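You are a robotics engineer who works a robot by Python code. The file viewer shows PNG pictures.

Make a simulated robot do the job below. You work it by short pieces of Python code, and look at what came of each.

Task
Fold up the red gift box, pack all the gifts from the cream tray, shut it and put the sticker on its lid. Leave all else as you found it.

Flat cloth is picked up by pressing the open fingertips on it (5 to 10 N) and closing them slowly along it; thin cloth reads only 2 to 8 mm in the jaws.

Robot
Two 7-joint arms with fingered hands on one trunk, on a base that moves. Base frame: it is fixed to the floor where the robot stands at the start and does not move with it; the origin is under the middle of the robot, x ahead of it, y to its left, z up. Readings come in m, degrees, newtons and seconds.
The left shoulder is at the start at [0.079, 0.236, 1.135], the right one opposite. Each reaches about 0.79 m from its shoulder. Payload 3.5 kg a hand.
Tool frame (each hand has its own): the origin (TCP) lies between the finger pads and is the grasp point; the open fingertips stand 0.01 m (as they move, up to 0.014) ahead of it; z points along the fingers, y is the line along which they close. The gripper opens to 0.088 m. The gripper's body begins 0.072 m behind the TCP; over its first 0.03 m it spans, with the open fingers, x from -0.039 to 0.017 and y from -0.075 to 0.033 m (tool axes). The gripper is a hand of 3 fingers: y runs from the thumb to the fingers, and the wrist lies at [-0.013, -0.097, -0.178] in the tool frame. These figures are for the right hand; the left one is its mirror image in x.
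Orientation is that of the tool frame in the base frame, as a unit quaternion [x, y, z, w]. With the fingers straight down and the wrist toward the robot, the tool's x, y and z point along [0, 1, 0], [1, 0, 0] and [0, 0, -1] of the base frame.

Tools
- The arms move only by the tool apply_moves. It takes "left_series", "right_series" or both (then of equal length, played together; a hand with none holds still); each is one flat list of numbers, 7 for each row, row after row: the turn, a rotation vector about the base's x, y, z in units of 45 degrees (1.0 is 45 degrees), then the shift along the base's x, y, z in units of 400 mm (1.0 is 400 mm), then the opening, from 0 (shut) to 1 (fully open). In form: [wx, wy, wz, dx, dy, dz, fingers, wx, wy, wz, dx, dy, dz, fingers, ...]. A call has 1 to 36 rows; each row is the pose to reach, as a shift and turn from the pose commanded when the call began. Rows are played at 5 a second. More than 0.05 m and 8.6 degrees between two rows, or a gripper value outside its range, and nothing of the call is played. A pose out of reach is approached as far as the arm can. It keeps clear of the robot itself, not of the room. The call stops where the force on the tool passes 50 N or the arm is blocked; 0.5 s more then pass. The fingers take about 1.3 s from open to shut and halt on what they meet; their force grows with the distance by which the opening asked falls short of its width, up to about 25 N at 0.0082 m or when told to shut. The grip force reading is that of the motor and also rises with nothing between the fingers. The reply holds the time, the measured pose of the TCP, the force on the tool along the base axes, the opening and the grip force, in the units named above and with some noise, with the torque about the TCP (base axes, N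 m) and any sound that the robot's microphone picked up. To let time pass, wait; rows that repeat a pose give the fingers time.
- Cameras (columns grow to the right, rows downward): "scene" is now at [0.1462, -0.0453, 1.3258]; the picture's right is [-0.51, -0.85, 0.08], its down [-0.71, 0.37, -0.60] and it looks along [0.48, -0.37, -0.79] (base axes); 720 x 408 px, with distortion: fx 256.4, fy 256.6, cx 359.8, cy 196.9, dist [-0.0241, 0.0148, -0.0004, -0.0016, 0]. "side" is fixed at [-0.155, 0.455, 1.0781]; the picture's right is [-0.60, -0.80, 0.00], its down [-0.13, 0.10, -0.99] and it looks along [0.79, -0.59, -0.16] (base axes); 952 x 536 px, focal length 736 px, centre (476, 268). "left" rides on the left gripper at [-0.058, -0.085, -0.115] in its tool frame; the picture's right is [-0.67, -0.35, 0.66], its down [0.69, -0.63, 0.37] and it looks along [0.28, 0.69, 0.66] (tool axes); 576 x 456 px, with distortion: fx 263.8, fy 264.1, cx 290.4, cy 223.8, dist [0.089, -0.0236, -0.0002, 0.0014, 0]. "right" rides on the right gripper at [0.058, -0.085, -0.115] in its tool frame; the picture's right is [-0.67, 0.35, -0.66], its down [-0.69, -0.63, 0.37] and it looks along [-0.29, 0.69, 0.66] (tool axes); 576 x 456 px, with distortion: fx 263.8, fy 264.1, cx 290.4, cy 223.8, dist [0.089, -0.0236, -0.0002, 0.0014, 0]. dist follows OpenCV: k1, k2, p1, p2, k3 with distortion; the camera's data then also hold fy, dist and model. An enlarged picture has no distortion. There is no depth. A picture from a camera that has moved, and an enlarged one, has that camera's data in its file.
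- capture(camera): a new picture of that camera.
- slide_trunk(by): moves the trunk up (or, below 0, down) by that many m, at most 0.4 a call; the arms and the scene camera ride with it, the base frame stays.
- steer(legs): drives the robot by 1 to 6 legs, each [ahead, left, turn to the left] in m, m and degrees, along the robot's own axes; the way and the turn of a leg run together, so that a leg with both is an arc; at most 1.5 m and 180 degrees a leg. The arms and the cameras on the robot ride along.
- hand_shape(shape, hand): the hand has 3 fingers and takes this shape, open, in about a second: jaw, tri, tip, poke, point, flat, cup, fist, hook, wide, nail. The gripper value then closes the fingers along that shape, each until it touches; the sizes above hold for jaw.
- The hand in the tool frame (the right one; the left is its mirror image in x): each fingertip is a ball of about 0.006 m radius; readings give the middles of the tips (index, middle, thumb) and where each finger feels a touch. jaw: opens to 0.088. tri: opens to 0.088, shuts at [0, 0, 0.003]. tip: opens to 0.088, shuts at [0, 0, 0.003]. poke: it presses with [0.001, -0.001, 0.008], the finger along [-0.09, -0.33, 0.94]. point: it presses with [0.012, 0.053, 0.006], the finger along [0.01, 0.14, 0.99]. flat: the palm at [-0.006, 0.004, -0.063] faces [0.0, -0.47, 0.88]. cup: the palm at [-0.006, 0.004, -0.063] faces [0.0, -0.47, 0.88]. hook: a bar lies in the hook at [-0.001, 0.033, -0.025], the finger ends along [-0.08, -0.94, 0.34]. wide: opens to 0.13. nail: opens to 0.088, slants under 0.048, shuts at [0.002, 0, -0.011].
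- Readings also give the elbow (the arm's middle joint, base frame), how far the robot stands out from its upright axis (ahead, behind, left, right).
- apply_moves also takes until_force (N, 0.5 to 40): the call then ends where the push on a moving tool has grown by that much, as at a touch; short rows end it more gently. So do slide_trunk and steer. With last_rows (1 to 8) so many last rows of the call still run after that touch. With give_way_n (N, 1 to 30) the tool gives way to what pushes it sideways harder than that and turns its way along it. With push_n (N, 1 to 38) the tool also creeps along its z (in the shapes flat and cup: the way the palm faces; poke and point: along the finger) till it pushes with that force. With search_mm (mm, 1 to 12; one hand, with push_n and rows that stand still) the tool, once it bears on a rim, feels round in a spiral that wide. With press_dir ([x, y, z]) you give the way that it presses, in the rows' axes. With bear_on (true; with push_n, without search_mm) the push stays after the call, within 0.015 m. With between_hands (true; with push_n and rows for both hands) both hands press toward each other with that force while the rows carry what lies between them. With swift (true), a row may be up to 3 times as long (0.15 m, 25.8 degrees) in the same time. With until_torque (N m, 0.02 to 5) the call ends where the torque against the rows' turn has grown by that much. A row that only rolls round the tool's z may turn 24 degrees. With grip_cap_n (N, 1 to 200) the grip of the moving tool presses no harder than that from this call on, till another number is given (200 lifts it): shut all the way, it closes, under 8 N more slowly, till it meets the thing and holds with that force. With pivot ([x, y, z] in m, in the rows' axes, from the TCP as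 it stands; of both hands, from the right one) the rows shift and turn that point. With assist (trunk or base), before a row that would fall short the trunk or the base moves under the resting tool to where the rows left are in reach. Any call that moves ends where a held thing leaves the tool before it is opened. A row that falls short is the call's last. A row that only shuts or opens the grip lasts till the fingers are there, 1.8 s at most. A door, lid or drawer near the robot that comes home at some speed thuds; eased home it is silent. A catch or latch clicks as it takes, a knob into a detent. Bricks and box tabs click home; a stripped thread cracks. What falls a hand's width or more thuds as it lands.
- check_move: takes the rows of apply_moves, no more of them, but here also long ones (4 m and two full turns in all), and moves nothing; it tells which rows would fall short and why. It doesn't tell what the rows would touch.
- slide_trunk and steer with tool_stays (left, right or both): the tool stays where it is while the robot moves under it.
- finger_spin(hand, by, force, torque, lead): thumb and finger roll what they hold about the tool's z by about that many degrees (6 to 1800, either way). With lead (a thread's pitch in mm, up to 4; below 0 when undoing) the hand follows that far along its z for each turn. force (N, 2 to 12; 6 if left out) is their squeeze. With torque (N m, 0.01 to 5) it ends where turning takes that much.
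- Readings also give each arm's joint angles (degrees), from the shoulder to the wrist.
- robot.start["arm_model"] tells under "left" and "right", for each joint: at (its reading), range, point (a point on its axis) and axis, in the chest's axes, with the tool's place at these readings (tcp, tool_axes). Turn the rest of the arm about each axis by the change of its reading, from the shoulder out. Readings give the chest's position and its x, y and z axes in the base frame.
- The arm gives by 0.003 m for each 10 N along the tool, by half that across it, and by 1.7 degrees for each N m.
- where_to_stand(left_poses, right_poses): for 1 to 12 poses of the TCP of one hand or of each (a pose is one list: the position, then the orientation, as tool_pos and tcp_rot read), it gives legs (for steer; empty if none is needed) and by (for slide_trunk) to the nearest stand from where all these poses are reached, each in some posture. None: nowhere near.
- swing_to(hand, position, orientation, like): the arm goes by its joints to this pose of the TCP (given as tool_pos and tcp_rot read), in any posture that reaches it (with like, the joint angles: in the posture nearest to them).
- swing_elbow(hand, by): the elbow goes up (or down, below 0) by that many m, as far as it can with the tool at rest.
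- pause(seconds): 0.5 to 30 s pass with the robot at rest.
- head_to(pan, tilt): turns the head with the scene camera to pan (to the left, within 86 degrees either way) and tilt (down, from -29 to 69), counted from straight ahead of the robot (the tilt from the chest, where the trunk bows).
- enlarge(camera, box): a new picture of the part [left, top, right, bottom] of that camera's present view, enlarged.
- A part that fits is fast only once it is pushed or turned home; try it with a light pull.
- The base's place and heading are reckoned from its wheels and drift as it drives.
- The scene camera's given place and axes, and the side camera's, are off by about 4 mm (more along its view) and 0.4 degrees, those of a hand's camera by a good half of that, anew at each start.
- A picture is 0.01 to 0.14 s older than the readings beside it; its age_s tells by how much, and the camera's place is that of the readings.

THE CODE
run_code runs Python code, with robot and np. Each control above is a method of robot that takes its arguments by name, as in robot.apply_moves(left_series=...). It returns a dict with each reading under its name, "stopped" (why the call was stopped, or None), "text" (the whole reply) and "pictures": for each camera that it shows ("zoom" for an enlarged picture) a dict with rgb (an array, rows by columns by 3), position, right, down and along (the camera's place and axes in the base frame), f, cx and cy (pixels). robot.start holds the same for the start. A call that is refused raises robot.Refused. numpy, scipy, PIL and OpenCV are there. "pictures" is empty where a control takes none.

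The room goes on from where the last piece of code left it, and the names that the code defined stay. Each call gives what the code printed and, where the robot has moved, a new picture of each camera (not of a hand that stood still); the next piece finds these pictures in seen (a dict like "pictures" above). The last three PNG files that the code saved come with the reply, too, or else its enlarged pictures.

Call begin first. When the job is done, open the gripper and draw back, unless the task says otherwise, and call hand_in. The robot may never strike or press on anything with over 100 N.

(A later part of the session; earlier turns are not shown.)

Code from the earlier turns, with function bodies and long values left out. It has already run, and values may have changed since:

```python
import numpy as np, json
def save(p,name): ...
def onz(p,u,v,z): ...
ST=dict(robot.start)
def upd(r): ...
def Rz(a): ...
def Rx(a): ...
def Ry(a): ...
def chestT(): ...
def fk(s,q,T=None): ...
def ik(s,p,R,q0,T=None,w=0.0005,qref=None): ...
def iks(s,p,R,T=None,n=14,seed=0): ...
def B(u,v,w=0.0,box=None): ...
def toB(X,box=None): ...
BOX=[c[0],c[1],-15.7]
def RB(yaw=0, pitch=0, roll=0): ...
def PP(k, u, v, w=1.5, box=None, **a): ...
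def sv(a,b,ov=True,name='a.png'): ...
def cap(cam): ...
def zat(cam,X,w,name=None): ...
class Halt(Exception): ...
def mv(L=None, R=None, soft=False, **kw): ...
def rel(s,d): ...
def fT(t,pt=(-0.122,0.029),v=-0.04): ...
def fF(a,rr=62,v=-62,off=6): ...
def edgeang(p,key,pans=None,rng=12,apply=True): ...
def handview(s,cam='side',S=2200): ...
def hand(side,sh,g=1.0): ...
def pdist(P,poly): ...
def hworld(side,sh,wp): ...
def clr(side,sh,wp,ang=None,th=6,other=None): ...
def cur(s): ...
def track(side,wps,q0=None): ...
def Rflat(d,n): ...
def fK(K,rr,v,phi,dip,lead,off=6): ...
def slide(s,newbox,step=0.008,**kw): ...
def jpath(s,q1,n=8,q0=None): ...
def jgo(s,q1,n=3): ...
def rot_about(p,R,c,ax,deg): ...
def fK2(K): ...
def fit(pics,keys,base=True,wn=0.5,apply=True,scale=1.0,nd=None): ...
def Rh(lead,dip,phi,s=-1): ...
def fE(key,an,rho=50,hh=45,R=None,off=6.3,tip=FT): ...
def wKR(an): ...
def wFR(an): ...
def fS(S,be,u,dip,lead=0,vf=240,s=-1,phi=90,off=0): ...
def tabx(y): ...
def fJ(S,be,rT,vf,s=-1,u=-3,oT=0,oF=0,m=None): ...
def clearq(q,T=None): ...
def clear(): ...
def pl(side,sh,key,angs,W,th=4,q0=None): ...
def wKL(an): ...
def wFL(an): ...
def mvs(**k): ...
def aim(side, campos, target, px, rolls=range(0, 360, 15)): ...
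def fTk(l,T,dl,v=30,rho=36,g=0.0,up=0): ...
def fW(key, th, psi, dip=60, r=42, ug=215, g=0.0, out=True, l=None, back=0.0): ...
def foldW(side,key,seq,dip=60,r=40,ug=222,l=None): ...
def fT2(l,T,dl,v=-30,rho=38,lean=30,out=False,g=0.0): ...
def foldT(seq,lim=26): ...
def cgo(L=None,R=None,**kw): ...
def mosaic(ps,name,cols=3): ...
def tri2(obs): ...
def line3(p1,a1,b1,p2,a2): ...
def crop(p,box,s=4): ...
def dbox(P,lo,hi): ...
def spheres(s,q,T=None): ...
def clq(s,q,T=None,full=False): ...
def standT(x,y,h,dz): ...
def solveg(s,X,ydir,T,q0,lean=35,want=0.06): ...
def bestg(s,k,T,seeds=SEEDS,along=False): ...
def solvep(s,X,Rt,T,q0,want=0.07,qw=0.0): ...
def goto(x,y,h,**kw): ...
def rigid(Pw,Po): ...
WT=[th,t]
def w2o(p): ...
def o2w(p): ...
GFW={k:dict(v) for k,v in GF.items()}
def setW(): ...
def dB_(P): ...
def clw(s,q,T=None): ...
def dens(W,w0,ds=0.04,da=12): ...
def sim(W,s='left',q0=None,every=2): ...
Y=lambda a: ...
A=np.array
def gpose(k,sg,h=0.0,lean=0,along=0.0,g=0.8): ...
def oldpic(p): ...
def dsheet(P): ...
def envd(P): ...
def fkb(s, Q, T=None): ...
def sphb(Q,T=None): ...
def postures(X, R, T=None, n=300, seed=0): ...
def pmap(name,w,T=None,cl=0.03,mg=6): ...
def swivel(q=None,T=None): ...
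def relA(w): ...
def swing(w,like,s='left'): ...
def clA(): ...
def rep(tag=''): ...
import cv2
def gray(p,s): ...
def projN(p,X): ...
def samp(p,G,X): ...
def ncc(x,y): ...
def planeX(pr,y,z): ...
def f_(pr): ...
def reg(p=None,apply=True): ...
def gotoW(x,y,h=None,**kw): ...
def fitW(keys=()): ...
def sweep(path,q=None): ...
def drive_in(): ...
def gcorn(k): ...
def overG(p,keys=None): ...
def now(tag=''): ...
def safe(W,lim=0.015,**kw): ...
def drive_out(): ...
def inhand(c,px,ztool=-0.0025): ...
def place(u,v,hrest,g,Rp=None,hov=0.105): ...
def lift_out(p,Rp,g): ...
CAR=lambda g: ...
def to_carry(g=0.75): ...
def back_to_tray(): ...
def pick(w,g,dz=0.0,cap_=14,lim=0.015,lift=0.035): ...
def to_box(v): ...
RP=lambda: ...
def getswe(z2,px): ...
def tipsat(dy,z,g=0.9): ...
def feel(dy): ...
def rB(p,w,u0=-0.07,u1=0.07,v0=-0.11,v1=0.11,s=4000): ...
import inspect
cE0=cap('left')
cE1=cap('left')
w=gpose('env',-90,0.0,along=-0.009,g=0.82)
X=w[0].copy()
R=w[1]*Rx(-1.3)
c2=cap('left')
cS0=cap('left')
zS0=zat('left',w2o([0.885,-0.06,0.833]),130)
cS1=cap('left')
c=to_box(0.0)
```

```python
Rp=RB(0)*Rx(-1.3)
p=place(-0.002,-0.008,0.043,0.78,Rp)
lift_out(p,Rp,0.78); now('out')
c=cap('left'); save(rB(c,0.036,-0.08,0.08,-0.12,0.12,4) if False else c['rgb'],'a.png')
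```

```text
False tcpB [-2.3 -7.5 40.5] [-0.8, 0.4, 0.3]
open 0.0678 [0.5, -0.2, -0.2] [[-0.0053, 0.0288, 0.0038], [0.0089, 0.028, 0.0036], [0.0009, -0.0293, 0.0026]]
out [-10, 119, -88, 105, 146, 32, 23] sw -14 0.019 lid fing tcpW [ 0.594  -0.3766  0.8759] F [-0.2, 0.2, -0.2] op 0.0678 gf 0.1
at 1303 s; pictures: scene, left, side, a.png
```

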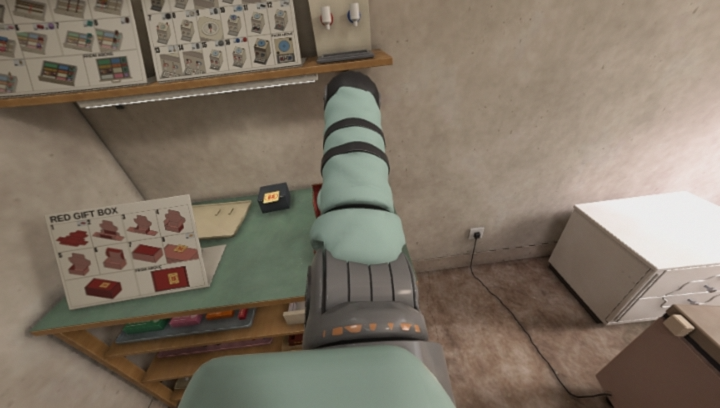

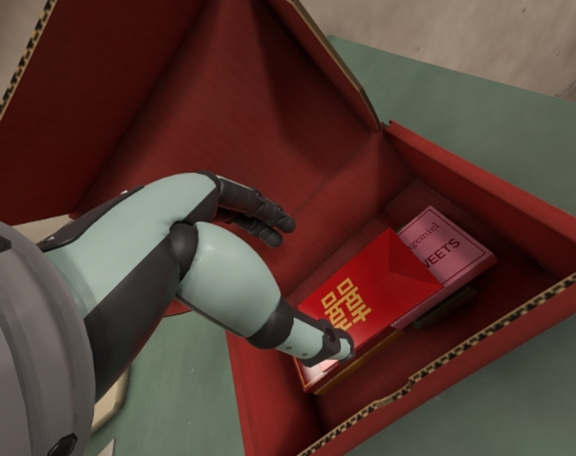

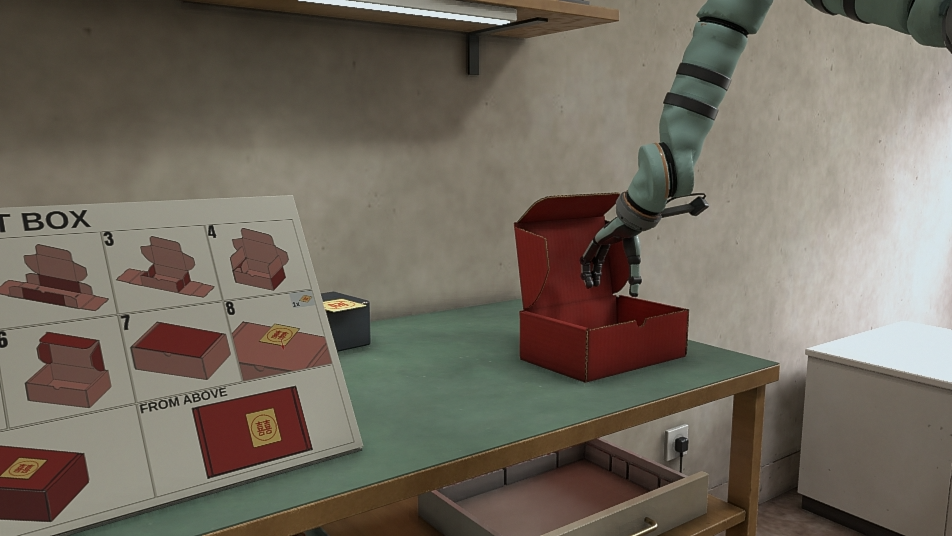

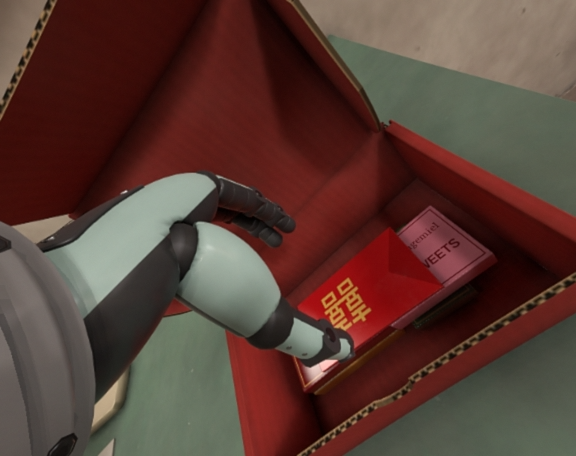

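```python
zt=zat('scene',w2o([0.87,0.17,0.765]),130); save(zt['rgb'],'b.png')
```

```text
at 1303 s; pictures: b.png
```

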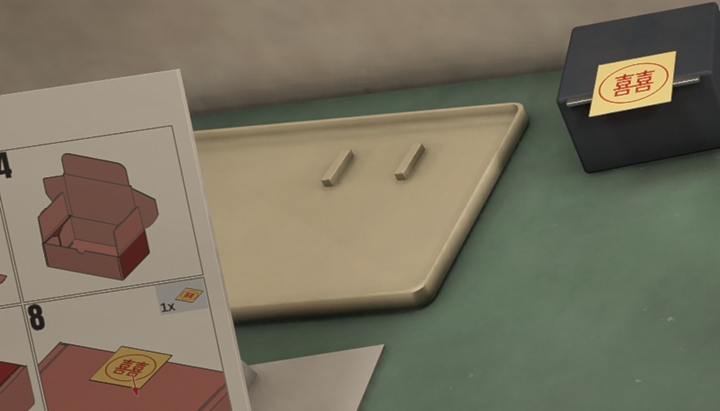

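```python
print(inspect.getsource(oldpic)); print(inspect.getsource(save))
ims=[]
for p in (cE0,cE1,cS1):
    xs=np.arange(1.06,0.70,-0.001); ys=np.arange(0.42,-0.06,-0.001); X_,Y_=np.meshgrid(xs,ys,indexing='ij')
    P=np.c_[X_.ravel(),Y_.ravel(),np.full(X_.size,0.765)]; uv=projN(p,P).astype(np.float32)
    ims.append(cv2.remap(np.ascontiguousarray(p['rgb']),uv[:,0].reshape(X_.shape),uv[:,1].reshape(X_.shape),cv2.INTER_CUBIC))
mosaic(ims,'a.png')
import glob,os
print(os.getcwd(), len(glob.glob('*')), sorted(glob.glob('*'))[:10])
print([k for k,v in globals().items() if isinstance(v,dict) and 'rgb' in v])
```

```text
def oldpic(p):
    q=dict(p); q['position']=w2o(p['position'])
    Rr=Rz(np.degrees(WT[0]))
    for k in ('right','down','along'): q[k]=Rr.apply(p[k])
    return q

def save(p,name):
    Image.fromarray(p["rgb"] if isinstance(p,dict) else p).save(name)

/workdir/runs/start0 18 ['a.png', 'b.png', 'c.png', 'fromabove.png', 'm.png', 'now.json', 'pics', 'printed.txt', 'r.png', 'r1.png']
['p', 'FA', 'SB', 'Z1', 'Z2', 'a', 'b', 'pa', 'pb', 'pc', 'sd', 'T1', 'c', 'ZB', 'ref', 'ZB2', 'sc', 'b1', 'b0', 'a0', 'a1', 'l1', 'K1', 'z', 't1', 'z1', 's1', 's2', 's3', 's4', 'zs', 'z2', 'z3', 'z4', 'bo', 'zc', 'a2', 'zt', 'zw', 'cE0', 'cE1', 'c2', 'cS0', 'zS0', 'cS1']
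at 1303 s; pictures: a.png
```

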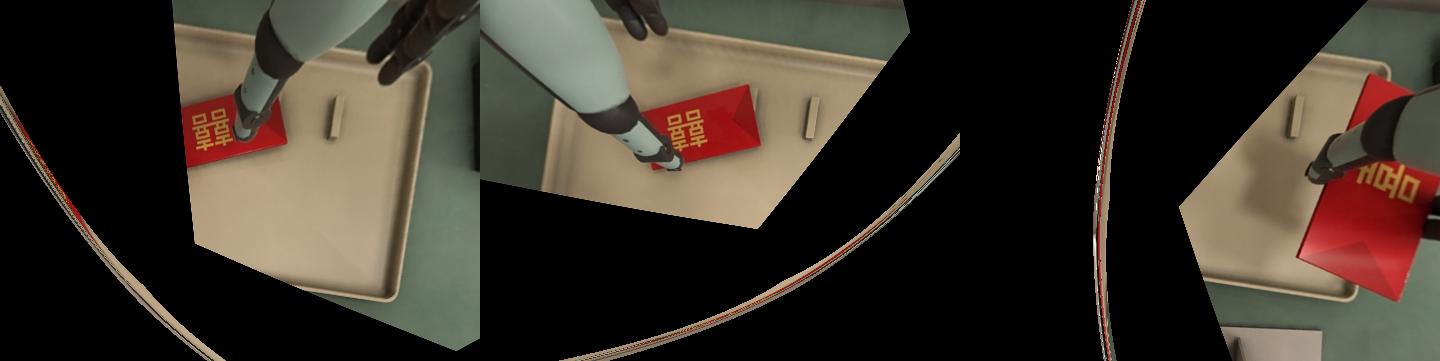

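```python
ks=['T1','t1','z1','s1','s2','s3','s4','zs','z2','z3','z4','zc']
ims=[]
for k in ks:
    im=cv2.resize(np.ascontiguousarray(globals()[k]['rgb']),(400,260)); cv2.putText(im,k,(5,20),0,0.7,(0,255,255),2); ims.append(im)
mosaic(ims,'a.png',4); print(GFW)
```

```text
{'pea': {'c': (0.822, 0.1382), 'a': -18.8, 'L': 0.09, 'W': 0.057, 'H': 0.013}, 'dat': {'c': (0.8118, 0.2396), 'a': 95.3, 'L': 0.089, 'W': 0.057, 'H': 0.0145}, 'env': {'c': (0.898, 0.2543), 'a': 103.8, 'L': 0.11, 'W': 0.058, 'H': 0.003}, 'tea': {'c': (0.9346, 0.359), 'a': -9.3, 'L': 0.07, 'W': 0.046, 'H': 0.016}, 'swe': {'c': (0.8348000000000001, 0.3729), 'a': -6.9, 'L': 0.078, 'W': 0.051, 'H': 0.0155}}
at 1303 s; pictures: a.png
```

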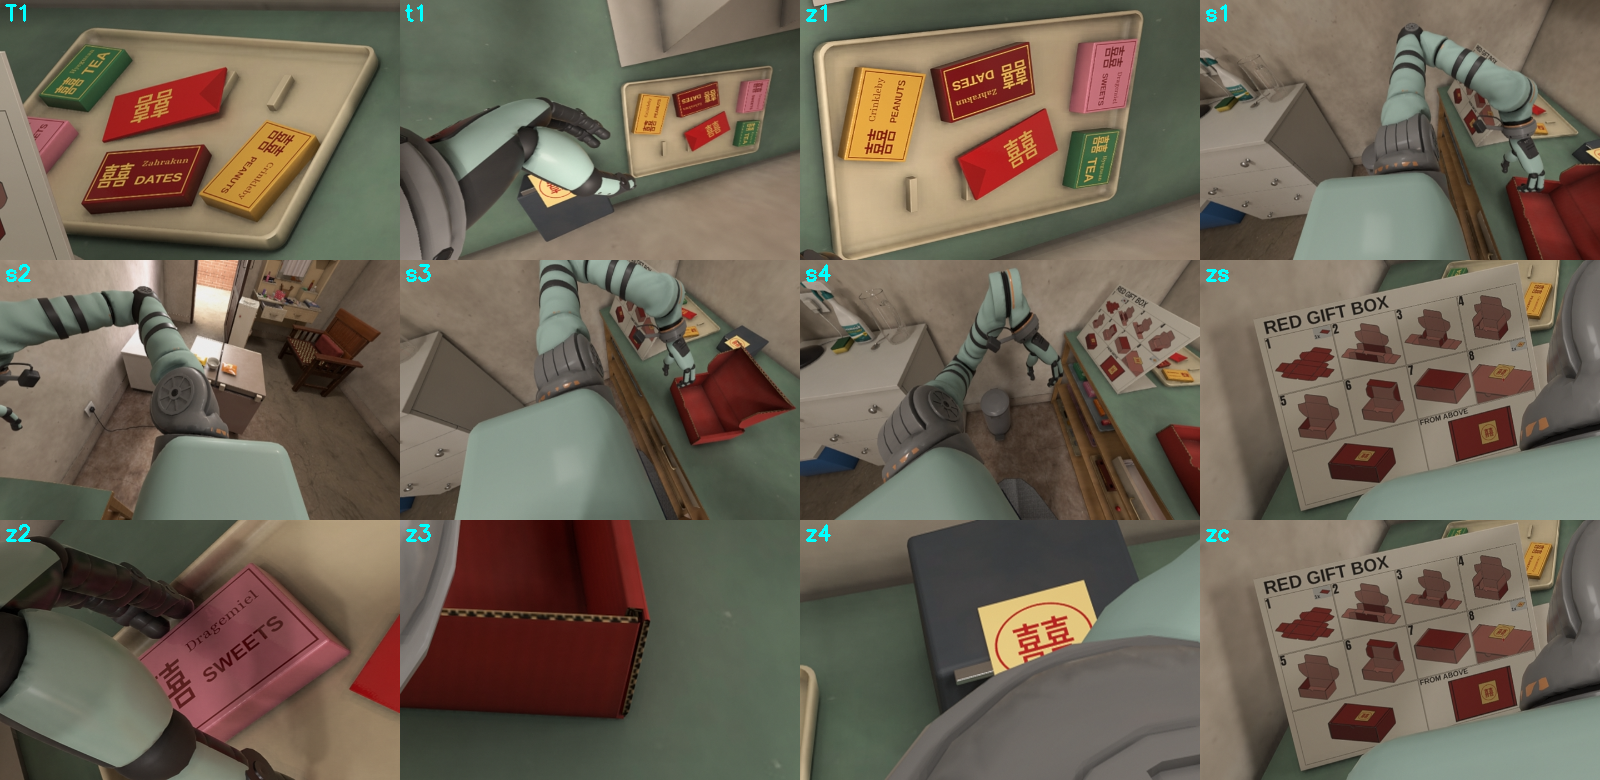

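```python
def closeP(l,T,pitch=None,st=45,sl=None,gap=0.0,tgap=0.0,v=0.0,gmax=0.95):
    # thumb ball on the tuck's outer face, finger balls on the lid's outer face (gap mm off it)
    a={'lid':l,'T':T}
    th=toB(PP('T',276+st,v,-6-tgap,**a))
    l0=toB(PP('lid',276,v,-6-gap,**a)); l1=toB(PP('lid',176,v,-6-gap,**a)); e=(l1-l0)/np.linalg.norm(l1-l0)
    if sl is not None:
        f=l0+e*sl/1000; d=f-th; pitch=np.degrees(np.arctan2(d[2],d[0]))
    else:
        y=A([np.cos(np.radians(pitch)),0,np.sin(np.radians(pitch))])
        s_,t_=np.linalg.lstsq(np.c_[y,-e],l0-th,rcond=None)[0]; f=th+y*s_; sl=t_*1000
    sep=np.linalg.norm(f-th); g=min(gmax,(sep-0.0125)/0.0875)
    R=RB(0,pitch); y=R.apply([0,1,0]); z=R.apply([0,0,1])
    X=B(*th)+y*(g*0.0875+0.0125)/2-z*0.0025
    return (X,R,g),dict(l=l,T=T,pitch=round(pitch,1),sl=round(sl,1),g=round(g,2))
def back_(u=0.0,w=0.045,v=0.0,pit=15,g=0.7,lean=12):
    # left hand behind the back wall, jaw open along the wall
    R=Rz(BOX[2])*Ry(lean)*Rz(-BOX[2])*RB(-90,pit)
    return (B(0.0705+0.006+u,v,w),R,g)
SEQ=[(-12,62,0,8,10),(2,70,0,8,0),(11,80,0,6,0),(18,90,0,3,0),(28,95,0,0,0),(38,98,0,0,0),(46,100,6,0,0),(54,103,14,0,0),(60,107,22,0,0),(64,108,26,0,0),(69,106,28,0,0)]
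for l,T,pt,gap,tg in SEQ:
    w,i=closeP(l,T,pt,gap=gap,tgap=tg); tip=toB(PP('T',341,0,1.5,lid=l,T=T))*1000
    print(i,'tcp',np.round(toB(w[0])*1000),'tucktip',np.round(tip[[0,2]],1),clr('right','jaw',w,{'lid':l,'T':T},th=4,other=('jaw',back_()) if l>30 else None))
for l in (25,35,45,90): print(l,clr('left','jaw',back_(),{'lid':l,'T':98},th=10))
```

```text
{'l': -12, 'T': 62, 'pitch': 0, 'sl': np.float64(-47.9), 'g': np.float64(0.41)} tcp [105.  -0. 250.] tucktip [ 53.9 247.8] 
{'l': 2, 'T': 70, 'pitch': 0, 'sl': np.float64(-22.0), 'g': np.float64(0.49)} tcp [ 58.  -0. 233.] tucktip [  8.7 230.2] T:thT+1
{'l': 11, 'T': 80, 'pitch': 0, 'sl': np.float64(-5.8), 'g': np.float64(0.51)} tcp [ 33.   0. 217.] tucktip [-16.1 207.3] T:thT+1
{'l': 18, 'T': 90, 'pitch': 0, 'sl': np.float64(8.9), 'g': np.float64(0.52)} tcp [ 17.  -0. 200.] tucktip [-29.5 184.6] lid:idxT+2,midT+3 T:thT+1
{'l': 28, 'T': 95, 'pitch': 0, 'sl': np.float64(22.8), 'g': np.float64(0.53)} tcp [ -2.   0. 180.] tucktip [-44.4 160.5] lid:idxT-1,midT+0,idxD+4 T:thT+1
{'l': 38, 'T': 98, 'pitch': 0, 'sl': np.float64(38.0), 'g': np.float64(0.61)} tcp [-13.  -0. 159.] tucktip [-55.4 136.7] lid:idxT+0,midT+0,idxD+4 T:thT+1
{'l': 46, 'T': 100, 'pitch': 6, 'sl': np.float64(42.6), 'g': np.float64(0.63)} tcp [-22.   0. 144.] tucktip [-61.1 117.1] lid:idxT+0,midT+0,idxD+4 T:thT+1
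{'l': 54, 'T': 103, 'pitch': 14, 'sl': np.float64(44.9), 'g': np.float64(0.63)} tcp [-29.  -0. 129.] tucktip [-62.7  96.8] lid:idxT+0,midT+0,idxD+4 T:thT+1
{'l': 60, 'T': 107, 'pitch': 22, 'sl': np.float64(44.9), 'g': np.float64(0.61)} tcp [-33.  -0. 117.] tucktip [-60.1  81.4] lid:idxT+0,midT+0,idxD+4 T:thT+1
{'l': 64, 'T': 108, 'pitch': 26, 'sl': np.float64(45.6), 'g': np.float64(0.6)} tcp [-35.  -0. 110.] tucktip [-59.1  72.1] lid:idxT+0,midT+0,idxD+4 T:thT+1
{'l': 69, 'T': 106, 'pitch': 28, 'sl': np.float64(48.6), 'g': np.float64(0.64)} tcp [-37.  -0. 100.] tucktip [-60.8  60.9] lid:idxT+0,midT+0,idxD+4 T:thT+1
25 K:idxT-5,idxM-5,idxD-4 lid:idxM-3,thC-1,idxP+1 WL:cam+4
35 K:idxT-5,idxM-5,idxD-4 lid:idxM-3,thC-1,thM+1 WL:cam+7
45 K:idxT-5,idxM-5,idxD-4 lid:idxM-3,thC-1,thM+1
90 K:idxT-5,idxM-5,idxD-4 lid:idxM-3,thC-1,thM+1
at 1303 s; pictures: none, as the robot has not moved
```

```python
def back_(u=0.0,w=0.056,v=0.0,pit=10,g=0.7,lean=18,yaw=-96):
    R=Rz(BOX[2])*Ry(lean)*Rz(-BOX[2])*RB(yaw,pit)
    return (B(0.0705+0.0105+u,v,w),R,g)
for lean in (-18,10,18,25):
  for yaw in (-86,-96):
    w=back_(lean=lean,yaw=yaw); print(lean,yaw,np.round(toB(w[0]+w[1].apply([0.013,-0.097,-0.178]))*1000),clr('left','jaw',w,{'lid':35,'T':98},th=14))
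def best(s,w,T):
    res=iks(s,w[0],w[1],T,n=16); res.sort(key=lambda r:-r[2])
    return [(np.round(q).astype(int).tolist(),np.round(toB(e),2).tolist(),int(m)) for q,e,m in res[:3]]
for xs,dz in ((0.125,0.08),(0.125,0.02),(0.06,0.08)):
    o=w2o([xs,-0.36]); T=standT(o[0],o[1],BOX[2],dz); print('stand',xs,dz)
    for l,Tk,pt,gap,tg in (SEQ[0],SEQ[5],SEQ[-1]):
        print(' R',l,best('right',closeP(l,Tk,pt,gap=gap,tgap=tg)[0],T))
    print(' L',best('left',back_(),T))
```

```text
-18 -86 [ 36. 127. 208.] K:idxM-8,thM-7,idxD-5 lid:cam-9,thM-8,thC-8 T:ring+11,wrist+11,cam+14 WL:cam-8,ring+1,wrist+8
-18 -96 [ 57. 124. 215.] K:idxT-7,idxD-6,idxM-5 lid:idxP-8,idxM-6,cam-5 WL:cam-5
10 -86 [113. 127. 211.] K:thM-1,thD-1,thT-1 lid:thM+0,idxM+1,cam+2 WL:cam+2
10 -96 [134. 124. 208.] K:idxM-5,idxT-5,idxD-5 lid:idxM-5,idxD-4,idxT+5
18 -86 [134. 127. 205.] K:thT-2,thD-1,thM+0 lid:thM+2,idxM+3,idxD+4
18 -96 [155. 124. 199.] K:idxT-4,idxD-3,idxM-3 lid:idxM-3,idxD-2,idxT+4
25 -86 [152. 127. 198.] K:thT-2,thD+0,thM+2 lid:thM+4,idxM+5,thD+5
25 -96 [172. 124. 189.] K:idxT-4,idxD-2,idxM-1 lid:idxM-1,idxD+0,idxT+4
stand 0.125 0.08
 R -12 [([78, 26, -61, 84, 73, -100, 100], [-0.12, -0.27, 0.4], 49), ([66, 16, -41, 83, 61, -113, 92], [-0.14, -0.24, 0.33], 39), ([64, 14, -38, 83, 59, -115, 90], [-0.15, -0.23, 0.32], 36)]
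 R 38 [([47, 18, -51, 106, 55, -122, 108], [-0.2, -0.27, 0.25], 37), ([49, 19, -53, 107, 56, -121, 110], [-0.19, -0.28, 0.26], 37), ([110, 24, -119, 107, 70, -66, 144], [-0.12, -0.21, 0.54], 27)]
 R 69 [([29, 18, -65, 108, -2, -99, 106], [-0.28, -0.29, 0.19], 36), ([23, 14, -59, 108, 115, 93, -139], [-0.31, -0.28, 0.17], 33), ([15, 8, -52, 107, -17, -85, 85], [-0.36, -0.25, 0.16], 31)]
 L []
stand 0.125 0.02
 R -12 [([90, 32, -63, 87, 84, -104, 104], [-0.1, -0.27, 0.39], 54), ([118, 35, -103, 87, -123, 70, -114], [-0.12, -0.25, 0.52], 41), ([76, 19, -39, 86, 73, -124, 99], [-0.12, -0.24, 0.3], 40)]
 R 38 [([72, 30, -64, 113, 78, -123, 128], [-0.13, -0.3, 0.3], 30), ([54, 16, -43, 112, 69, -142, 117], [-0.18, -0.25, 0.2], 22), ([117, 33, -111, 113, -143, 75, -82], [-0.12, -0.24, 0.51], 21)]
 R 69 [([26, 11, -53, 118, -4, -102, 89], [-0.31, -0.26, 0.1], 26), ([29, 14, -56, 118, 0, -106, 95], [-0.29, -0.27, 0.11], 26), ([34, 17, -60, 118, 6, -111, 102], [-0.27, -0.28, 0.13], 25)]
 L []
stand 0.06 0.08
 R -12 [([103, 23, -102, 62, -120, 62, -126], [-0.18, -0.22, 0.51], 43), ([80, 19, -57, 61, 68, -89, 83], [-0.18, -0.23, 0.4], 41), ([72, 10, -36, 61, 53, -98, 75], [-0.2, -0.2, 0.36], 33)]
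 R 38 [([56, 19, -53, 92, 54, -107, 100], [-0.23, -0.27, 0.29], 42), ([49, 12, -42, 92, 46, -111, 91], [-0.26, -0.24, 0.25], 34), ([103, 26, -113, 92, -142, 63, -88], [-0.18, -0.23, 0.51], 22)]
 R 69 [([41, 19, -67, 97, 5, -93, 111], [-0.29, -0.29, 0.23], 42), ([32, 14, -57, 97, -4, -87, 98], [-0.33, -0.27, 0.19], 37), ([30, 12, -54, 97, -6, -85, 94], [-0.34, -0.26, 0.19], 35)]
 L []
at 1303 s; pictures: none, as the robot has not moved
```

```python
p_,R_,pts=fk('left',A([0,0,0,2,0,0,0.])); print('max wrist',np.linalg.norm(pts[5]-pts[1]), np.round(pts[1]-chestT()[0],3))
BOX0=list(BOX)
for bx,xs,ys,dz in ((0.605,0.125,-0.42,0.0),(0.605,0.125,-0.47,0.0),(0.55,0.125,-0.40,0.03),(0.55,0.125,-0.40,0.07),(0.535,0.11,-0.40,0.05)):
    b_=w2o([bx,-0.37]); BOX[:2]=b_
    o=w2o([xs,ys]); T=standT(o[0],o[1],BOX[2],dz); print('box',bx,'stand',xs,ys,dz)
    for l,Tk,pt,gap,tg in (SEQ[0],SEQ[-1]):
        print(' R',l,best('right',closeP(l,Tk,pt,gap=gap,tgap=tg)[0],T)[:2])
    print(' L',best('left',back_(lean=16,yaw=-89,pit=5),T)[:3])
BOX[:]=BOX0
```

```text
max wrist 0.5879730069322823 [ 0.237 -0.062 -0.003]
box 0.605 stand 0.125 -0.42 0.0
 R -12 [([98, 23, -65, 78, 86, -106, 106], [-0.1, -0.28, 0.39], 46), ([121, 27, -100, 78, -121, 75, -118], [-0.12, -0.26, 0.5], 43)]
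 R 69 [([41, 7, -61, 111, 9, -119, 106], [-0.24, -0.28, 0.11], 29), ([37, 4, -58, 111, 3, -114, 99], [-0.26, -0.27, 0.1], 27)]
 L [([88, 30, -98, 44, -47, 74, 84], [-0.1, 0.22, 0.33], 42), ([79, 29, -75, 44, -74, 82, 90], [-0.11, 0.23, 0.29], 42), ([67, 19, -31, 44, 119, -103, -29], [-0.13, 0.21, 0.24], 41)]
box 0.605 stand 0.125 -0.47 0.0
 R -12 [([122, 17, -99, 67, -118, 76, -120], [-0.12, -0.26, 0.49], 40), ([102, 14, -66, 67, 85, -103, 105], [-0.1, -0.28, 0.39], 37)]
 R 69 [([45, -1, -63, 101, 8, -119, 109], [-0.24, -0.28, 0.12], 21), ([45, -1, -63, 101, 107, 119, -152], [-0.24, -0.29, 0.13], 19)]
 L [([86, 36, -98, 47, -48, 77, 80], [-0.11, 0.2, 0.33], 45), ([77, 35, -74, 47, -74, 84, 86], [-0.12, 0.21, 0.29], 45), ([66, 28, -39, 47, -114, 102, 84], [-0.14, 0.2, 0.24], 44)]
box 0.55 stand 0.125 -0.4 0.03
 R -12 [([92, 29, -68, 95, 87, -110, 119], [-0.05, -0.29, 0.41], 48), ([82, 23, -55, 95, 84, -123, 117], [-0.05, -0.28, 0.35], 40)]
 R 69 [([20, 4, -61, 117, -12, -107, 92], [-0.29, -0.27, 0.1], 27), ([24, 7, -64, 117, -7, -112, 99], [-0.27, -0.27, 0.11], 27)]
 L [([67, 32, -66, 62, -86, 74, 103], [-0.08, 0.28, 0.29], 54), ([85, 33, -102, 62, -42, 57, 93], [-0.06, 0.27, 0.36], 45), ([56, 22, -37, 62, 115, -95, -24], [-0.11, 0.25, 0.23], 44)]
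box 0.55 stand 0.125 -0.4 0.07
 R -12 [([82, 25, -66, 93, 79, -109, 116], [-0.06, -0.29, 0.41], 47), ([73, 19, -54, 93, 74, -120, 112], [-0.07, -0.28, 0.35], 41)]
 R 69 [([29, 12, -72, 110, 105, 113, -141], [-0.24, -0.3, 0.17], 30), ([19, 7, -65, 110, -14, -102, 98], [-0.29, -0.28, 0.15], 30)]
 L [([77, 27, -101, 51, -43, 61, 87], [-0.07, 0.24, 0.37], 46), ([54, 18, -40, 50, -117, 90, 92], [-0.12, 0.24, 0.27], 40), ([53, 16, -35, 50, 112, -93, -34], [-0.12, 0.23, 0.26], 38)]
box 0.535 stand 0.11 -0.4 0.05
 R -12 [([88, 27, -68, 94, 84, -108, 118], [-0.05, -0.29, 0.41], 49), ([76, 20, -52, 94, 78, -124, 114], [-0.06, -0.28, 0.34], 40)]
 R 69 [([18, 5, -62, 113, -14, -103, 94], [-0.29, -0.27, 0.12], 28), ([18, 5, -62, 113, -14, -103, 94], [-0.29, -0.27, 0.12], 28)]
 L [([64, 28, -63, 57, -90, 76, 100], [-0.09, 0.27, 0.29], 50), ([81, 30, -101, 57, -42, 59, 90], [-0.06, 0.26, 0.36], 45), ([56, 21, -42, 56, 118, -90, -30], [-0.11, 0.25, 0.25], 44)]
at 1303 s; pictures: none, as the robot has not moved
```

```python
W=[(B(-0.05,0.01,0.125),RB(0),0.7),(B(-0.12,0.02,0.19),RB(-15),0.7),(B(-0.17,0.0,0.25),RB(-45),0.7)]
q_=sim(W)
print(clr('left','jaw',W[0],th=15),'|',clr('left','jaw',W[1],th=15))
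q1=[62,30,-55,95,-85,75,95]
for q,p,R,el in jpath('left',q1,10,q0=q_):
    print(np.round(q).astype(int).tolist(),np.round(o2w(p),2),'z',np.round(R.apply([0,0,1]),1),'elb',np.round(o2w(el),2),'%.3f %s %s'%clw('left',q))
print(o2w(ST['right_tool_pos']))
```

```text
[ 0.54 -0.39  0.88] [-11, 123, -91, 114, 142, 38, 22]  0.049 lid fing elb [ 0.37 -0.45  1.33]
[ 0.49 -0.38  0.93] [-12, 131, -98, 126, 122, 50, 22]  0.093 lid fing elb [ 0.35 -0.45  1.37]
[ 0.45 -0.38  0.97] [-11, 138, -106, 133, 100, 61, 18]  0.139 lid fing elb [ 0.32 -0.45  1.4 ]
[ 0.42 -0.39  1.01] [-16, 144, -109, 135, 76, 74, 11]  0.180 lid fing elb [ 0.3  -0.47  1.41]
 | 
[-8, 133, -104, 131, 60, 74, 19] [ 0.37 -0.43  0.95] z [-0.4 -0.1 -0.9] elb [ 0.36 -0.43  1.38] 0.198 lid fing
[0, 121, -98, 127, 44, 74, 28] [ 0.29 -0.48  0.92] z [-0.7 -0.1 -0.7] elb [ 0.39 -0.42  1.32] 0.209 lid fore
[7, 110, -93, 123, 28, 74, 36] [ 0.21 -0.52  0.92] z [-0.9  0.  -0.5] elb [ 0.41 -0.42  1.27] 0.178 table wrist
[15, 98, -87, 119, 12, 74, 45] [ 0.15 -0.54  0.93] z [-0.9  0.3 -0.3] elb [ 0.42 -0.44  1.21] 0.149 table fore
[23, 87, -82, 115, -4, 74, 53] [ 0.09 -0.55  0.93] z [-0.8  0.5 -0.2] elb [ 0.41 -0.47  1.16] 0.157 table fore
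[31, 76, -77, 111, -21, 75, 61] [ 0.04 -0.57  0.93] z [-0.7  0.7 -0.3] elb [ 0.39 -0.51  1.11] 0.212 table fore
[39, 64, -71, 107, -37, 75, 70] [-0.01 -0.6   0.93] z [-0.5  0.7 -0.5] elb [ 0.36 -0.56  1.08] 0.245 lid upper
[46, 53, -66, 103, -53, 75, 78] [-0.06 -0.63  0.93] z [-0.4  0.6 -0.7] elb [ 0.31 -0.61  1.06] 0.269 table upper
[54, 41, -60, 99, -69, 75, 87] [-0.13 -0.67  0.95] z [-0.4  0.4 -0.8] elb [ 0.25 -0.65  1.06] 0.300 table upper
[62, 30, -55, 95, -85, 75, 95] [-0.2  -0.71  0.99] z [-0.4  0.2 -0.9] elb [ 0.19 -0.68  1.07] 0.353 table upper
[-0.2332 -0.9044  1.0831]
at 1303 s; pictures: none, as the robot has not moved
```

```python
W=[(B(-0.05,0.01,0.125),RB(0),0.7),(B(-0.11,0.02,0.19),RB(-20),0.7),(B(-0.13,0.02,0.24),RB(-55),0.7)]
safe(W); now('up')
r=robot.steer(legs=[[0,0,40]],tool_stays='left'); upd(r); print(r['stopped'],r['robot x, y, heading']); now('t1')
safe([(B(-0.19,0.22,0.25),RB(-60),0.7)],lim=0.05); now('side')
r=robot.steer(legs=[[0,0,float(BOX[2]-ST['robot x, y, heading'][2])]],tool_stays='left'); upd(r); print(r['stopped'],r['robot x, y, heading']); now('t2')
upd(robot.head_to(pan=15,tilt=35))
```

```text
up [-8, 136, -117, 120, 64, 78, 11] sw -30 0.143 lid fing tcpW [ 0.4746 -0.3478  0.9988] F [-0.9, -0.2, -0.8] op 0.0624 gf 0.1
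None [-0.1373, -0.3356, -85.2]
t1 [-10, 146, -95, 125, 69, 61, 18] sw -17 0.143 lid fing tcpW [ 0.4741 -0.3455  0.9997] F [0.6, 0.5, -0.4] op 0.0624 gf 0.0
side [-15, 118, -133, 107, 41, 117, -22] sw -53 0.221 lid fing tcpW [ 0.4175 -0.1463  1.009 ] F [-0.1, 0.0, -0.2] op 0.0624 gf 0.0
None [-0.1368, -0.3419, -63.4]
t2 [-21, 145, -88, 119, 50, 79, 4] sw -24 0.225 lid fing tcpW [ 0.417  -0.1417  1.0089] F [0.7, -0.7, 0.7] op 0.0624 gf 0.1
at 1318 s; pictures: scene, right, left, side
```

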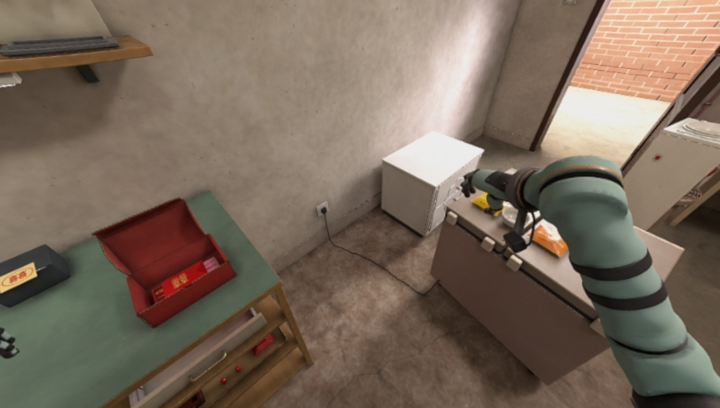

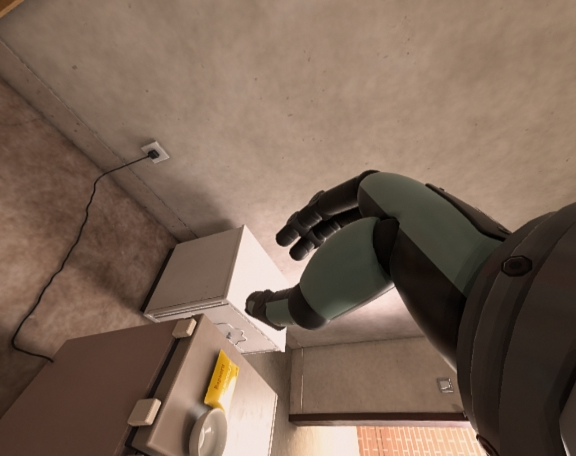

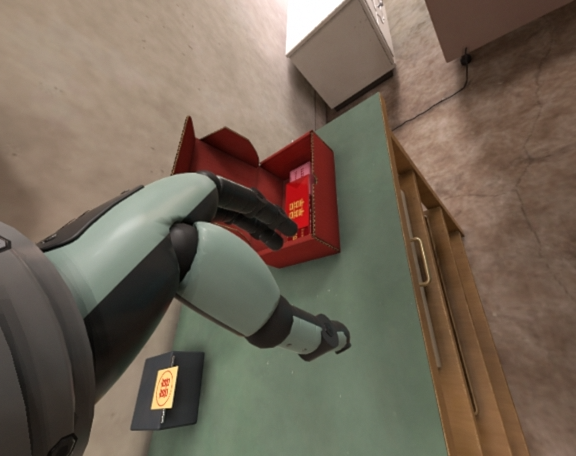

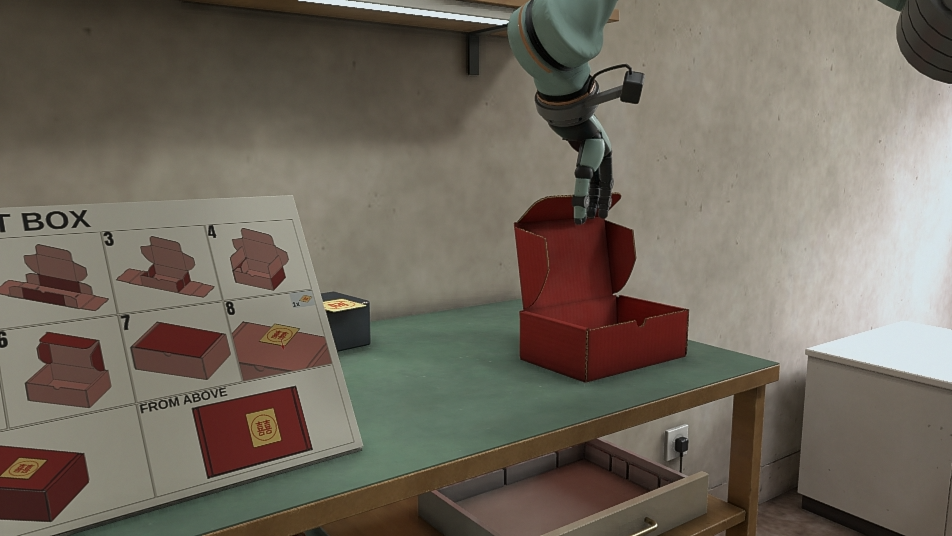

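```python
Xt=B(-0.27,0.10,0.25); Rt=RB(-90,5)
q1,e=ik('left',Xt,Rt,[60,70,-75,100,-60,75,80],w=0.01); q1,e=ik('left',Xt,Rt,q1); print(np.round(q1),e)
for q,p,R,el in jpath('left',q1,8):
    print(np.round(q).astype(int).tolist(),np.round(o2w(p),2),'z',np.round(R.apply([0,0,1]),1),'elb',np.round(o2w(el),2),'%.3f %s %s'%clw('left',q))
```

```text
[ 14. 144. -90. 131.  29.  56.   9.] 0.29011906791631514
[-17, 145, -89, 120, 47, 76, 4] [ 0.41 -0.16  1.  ] z [-0. -0. -1.] elb [ 0.31 -0.21  1.41] 0.224 lid fing
[-13, 145, -89, 122, 45, 73, 5] [ 0.4  -0.17  1.  ] z [-0. -0. -1.] elb [ 0.3  -0.21  1.41] 0.224 lid fing
[-8, 144, -89, 123, 42, 70, 6] [ 0.39 -0.19  1.  ] z [-0.1 -0.1 -1. ] elb [ 0.3  -0.2   1.42] 0.227 lid fing
[-4, 144, -89, 125, 39, 67, 6] [ 0.38 -0.2   0.99] z [-0.1 -0.1 -1. ] elb [ 0.29 -0.19  1.42] 0.231 lid fing
[0, 144, -89, 127, 37, 64, 7] [ 0.37 -0.22  0.99] z [-0.1 -0.1 -1. ] elb [ 0.29 -0.18  1.42] 0.237 lid fing
[5, 144, -90, 128, 34, 62, 7] [ 0.36 -0.24  0.99] z [-0.1 -0.1 -1. ] elb [ 0.28 -0.17  1.42] 0.244 lid fing
[9, 144, -90, 130, 31, 59, 8] [ 0.35 -0.25  0.99] z [-0.1 -0.1 -1. ] elb [ 0.28 -0.16  1.42] 0.251 lid palm
[14, 144, -90, 131, 29, 56, 9] [ 0.34 -0.27  0.99] z [-0.1 -0.2 -1. ] elb [ 0.27 -0.15  1.42] 0.253 lid palm
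at 1318 s; pictures: none, as the robot has not moved
```

```python
h=ST['robot x, y, heading'][2]; o=A(ST['robot x, y, heading'][:2]+[0.])
Xt=o+Rz(h).apply([0.50,0.22,1.03]); Rt=Y(h-75)
q1,e=ik('left',Xt,Rt,[80,45,-85,80,-60,70,80],w=0.002); print(np.round(q1),e)
for q,p,R,el in jpath('left',q1,8):
    print(np.round(q).astype(int).tolist(),np.round(o2w(p),2),'z',np.round(R.apply([0,0,1]),1),'elb',np.round(o2w(el),2),'%.3f %s %s'%clw('left',q))
print(o2w(ST['right_tool_pos']))
```

```text
[ 89.  74. -87.  95. -68.  59. 115.] 0.00014100655229771936
[-8, 136, -88, 116, 35, 76, 18] [ 0.39 -0.19  0.98] z [-0.2 -0.2 -1. ] elb [ 0.32 -0.17  1.39] 0.210 lid fing
[6, 127, -88, 113, 20, 74, 31] [ 0.36 -0.25  0.95] z [-0.5 -0.2 -0.8] elb [ 0.33 -0.14  1.35] 0.208 lid fing
[20, 118, -88, 110, 6, 71, 45] [ 0.34 -0.3   0.94] z [-0.6 -0.2 -0.8] elb [ 0.35 -0.13  1.31] 0.172 lid wrist
[34, 110, -88, 107, -9, 69, 59] [ 0.33 -0.36  0.93] z [-0.7 -0.  -0.7] elb [ 0.37 -0.14  1.27] 0.124 lid fore
[48, 101, -87, 104, -24, 66, 73] [ 0.32 -0.42  0.92] z [-0.6  0.1 -0.8] elb [ 0.39 -0.17  1.24] 0.130 lid fore
[61, 92, -87, 101, -39, 64, 87] [ 0.33 -0.5   0.93] z [-0.5  0.2 -0.9] elb [ 0.41 -0.22  1.23] 0.138 lid fore
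[75, 83, -87, 98, -53, 62, 101] [ 0.33 -0.59  0.97] z [-0.2  0.1 -1. ] elb [ 0.41 -0.28  1.24] 0.199 lid fore
[89, 74, -87, 95, -68, 59, 115] [ 0.32 -0.68  1.03] z [-0.  0. -1.] elb [ 0.4  -0.33  1.26] 0.285 lid fore
[ 0.0799 -0.8783  1.0837]
at 1318 s; pictures: none, as the robot has not moved
```

```python
jgo('left',q1,n=3); now('front')
x0,y0,h0=ST['robot x, y, heading']; goto(x0,y0,BOX[2])
upd(robot.head_to(pan=20,tilt=35)); reg()
a=cap('scene'); b=cap('side'); sv(a,b)
print(np.round(toB(ST['right_tool_pos']),3),np.round(toB(ST['left_tool_pos']),3),ST['right_joint angles'])
```

```text
[ 15. 121. -88. 111.  11.  72.  41.] -> [ 10. 122. -84. 111.  11.  74.  39.]
[ 52.  98. -87. 103. -29.  66.  78.] -> [ 51.  98. -86. 104. -29.  66.  77.]
[ 89.  74. -87.  95. -68.  59. 115.] -> [ 88.  75. -85.  96. -69.  60. 115.]
front [88, 75, -85, 96, -69, 60, 115] sw 76 0.283 lid fore tcpW [ 0.3201 -0.6776  1.0302] F [0.9, -0.2, -0.5] op 0.0625 gf 0.1
None [-0.1333, -0.3398, -4.9] None
reg ncc 0.58 shift mm [-9.6 11.5] rot 1.77
[-0.177 -0.092  0.322] [-0.228  0.219  0.27 ] [49.3, 25.6, -16.6, 114.1, 64.2, -103.2, 26.0]
at 1326 s; pictures: scene, right, left, side, a.png
```

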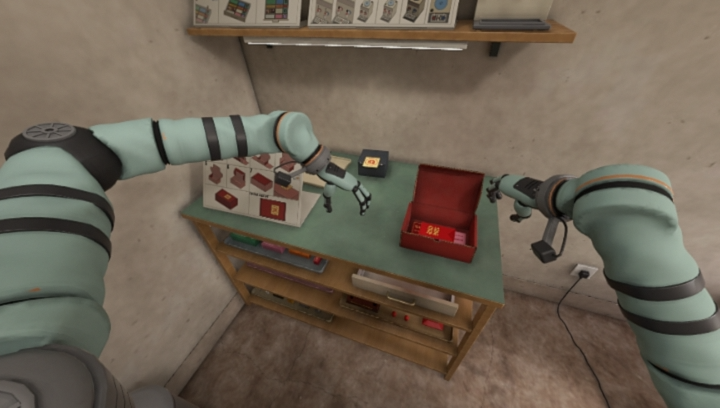

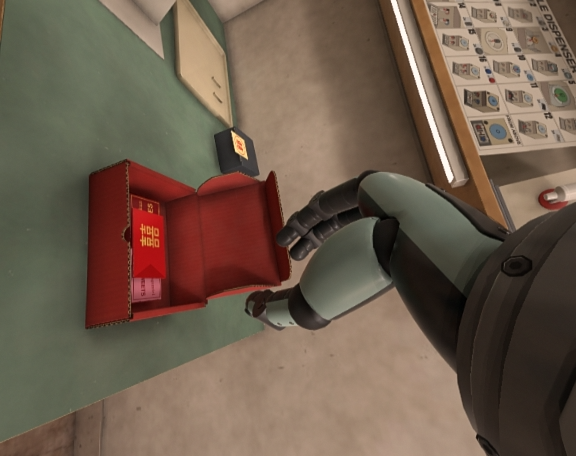

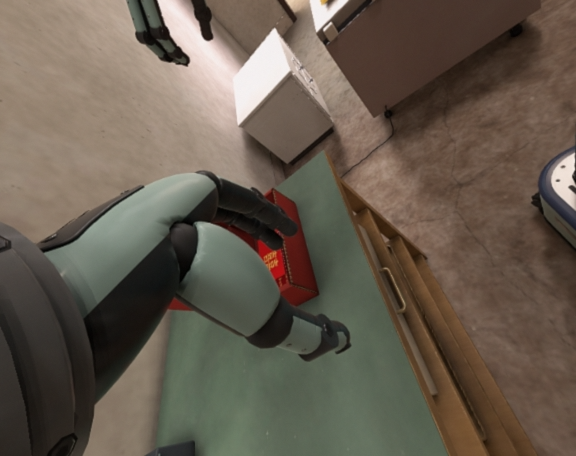

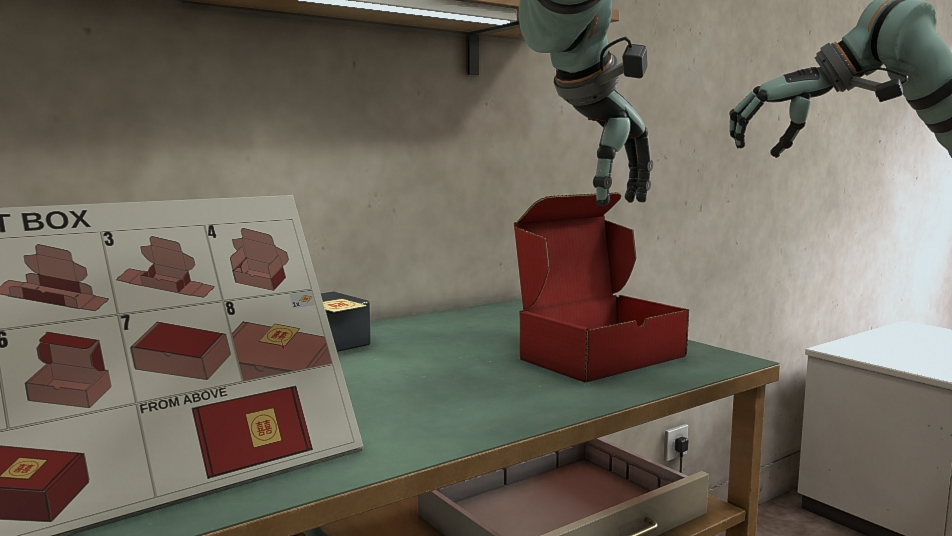

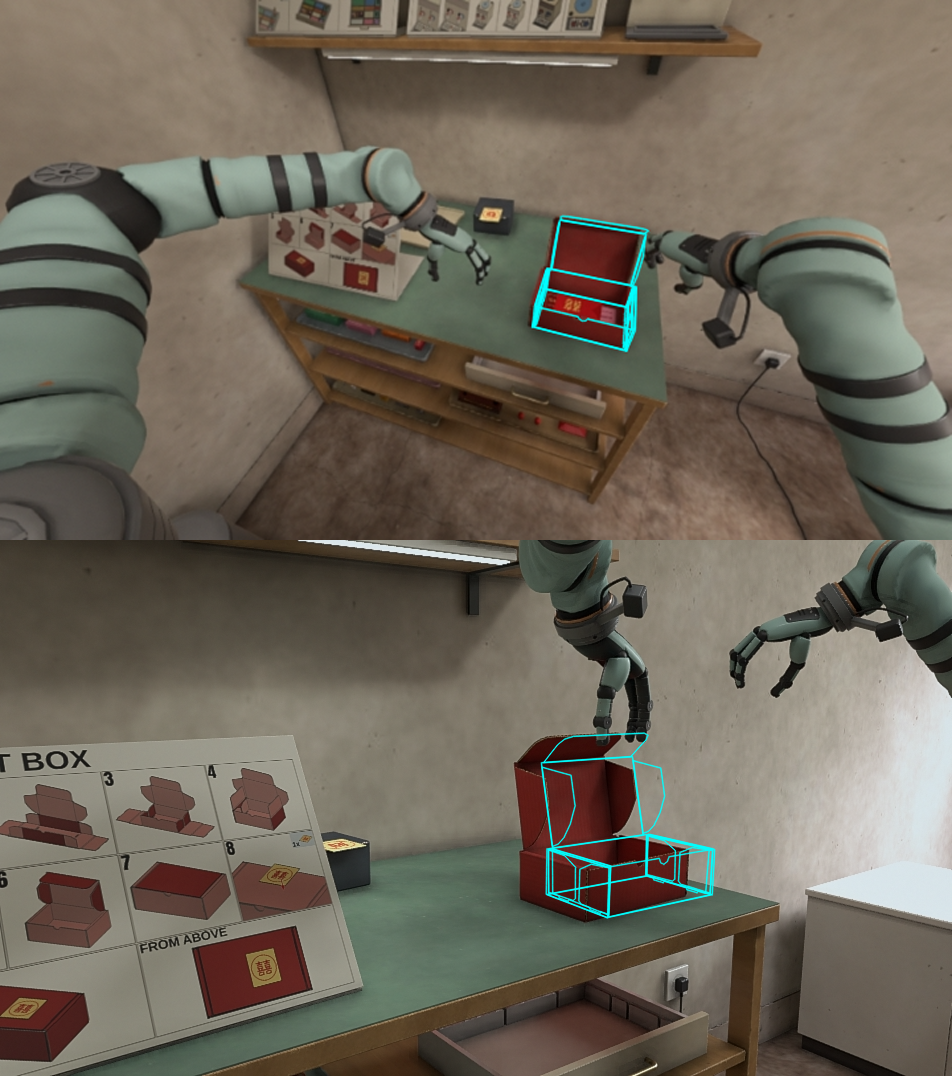

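```python
fit([a],[],scale=1.0)
dz=1.140-ST['chest position'][2]; print(dz)
upd(robot.slide_trunk(by=float(dz))); print(ST['chest position'])
h=ST['robot x, y, heading'][2]; o=A(ST['robot x, y, heading'][:2]+[0.])
wl=(o+Rz(h).apply([0.48,0.27,1.04]),Y(h-80),0.7); wr=(o+Rz(h).apply([0.42,-0.02,1.08]),Y(h)*Rx(-25),0.5)
print(wr[1].apply([0,0,1]))
cgo(L=[wl],R=[wr])
```

```text
box [ 0.5922 -0.3954 -4.1875] {}
-0.05630000000000002
[-0.1144, -0.3405, 1.1378]
[ 0.4211 -0.0361 -0.9063]
L tips [[-245, 230, 275], [-230, 232, 276], [-252, 303, 276]] F [-0.2 -0.6  0.2] op 0.0625 gf 0.1 q [83, 87, -65, 100, -74, 80, 105] clr 0.32
R tips [[-280, -19, 329], [-280, -33, 328], [-332, -24, 305]] F [-0.5  1.  -0.1] op 0.0435 gf 0.1 q [101, 39, -67, 136, 108, -154, 170]
at 1331 s; pictures: scene, right, left, side
```

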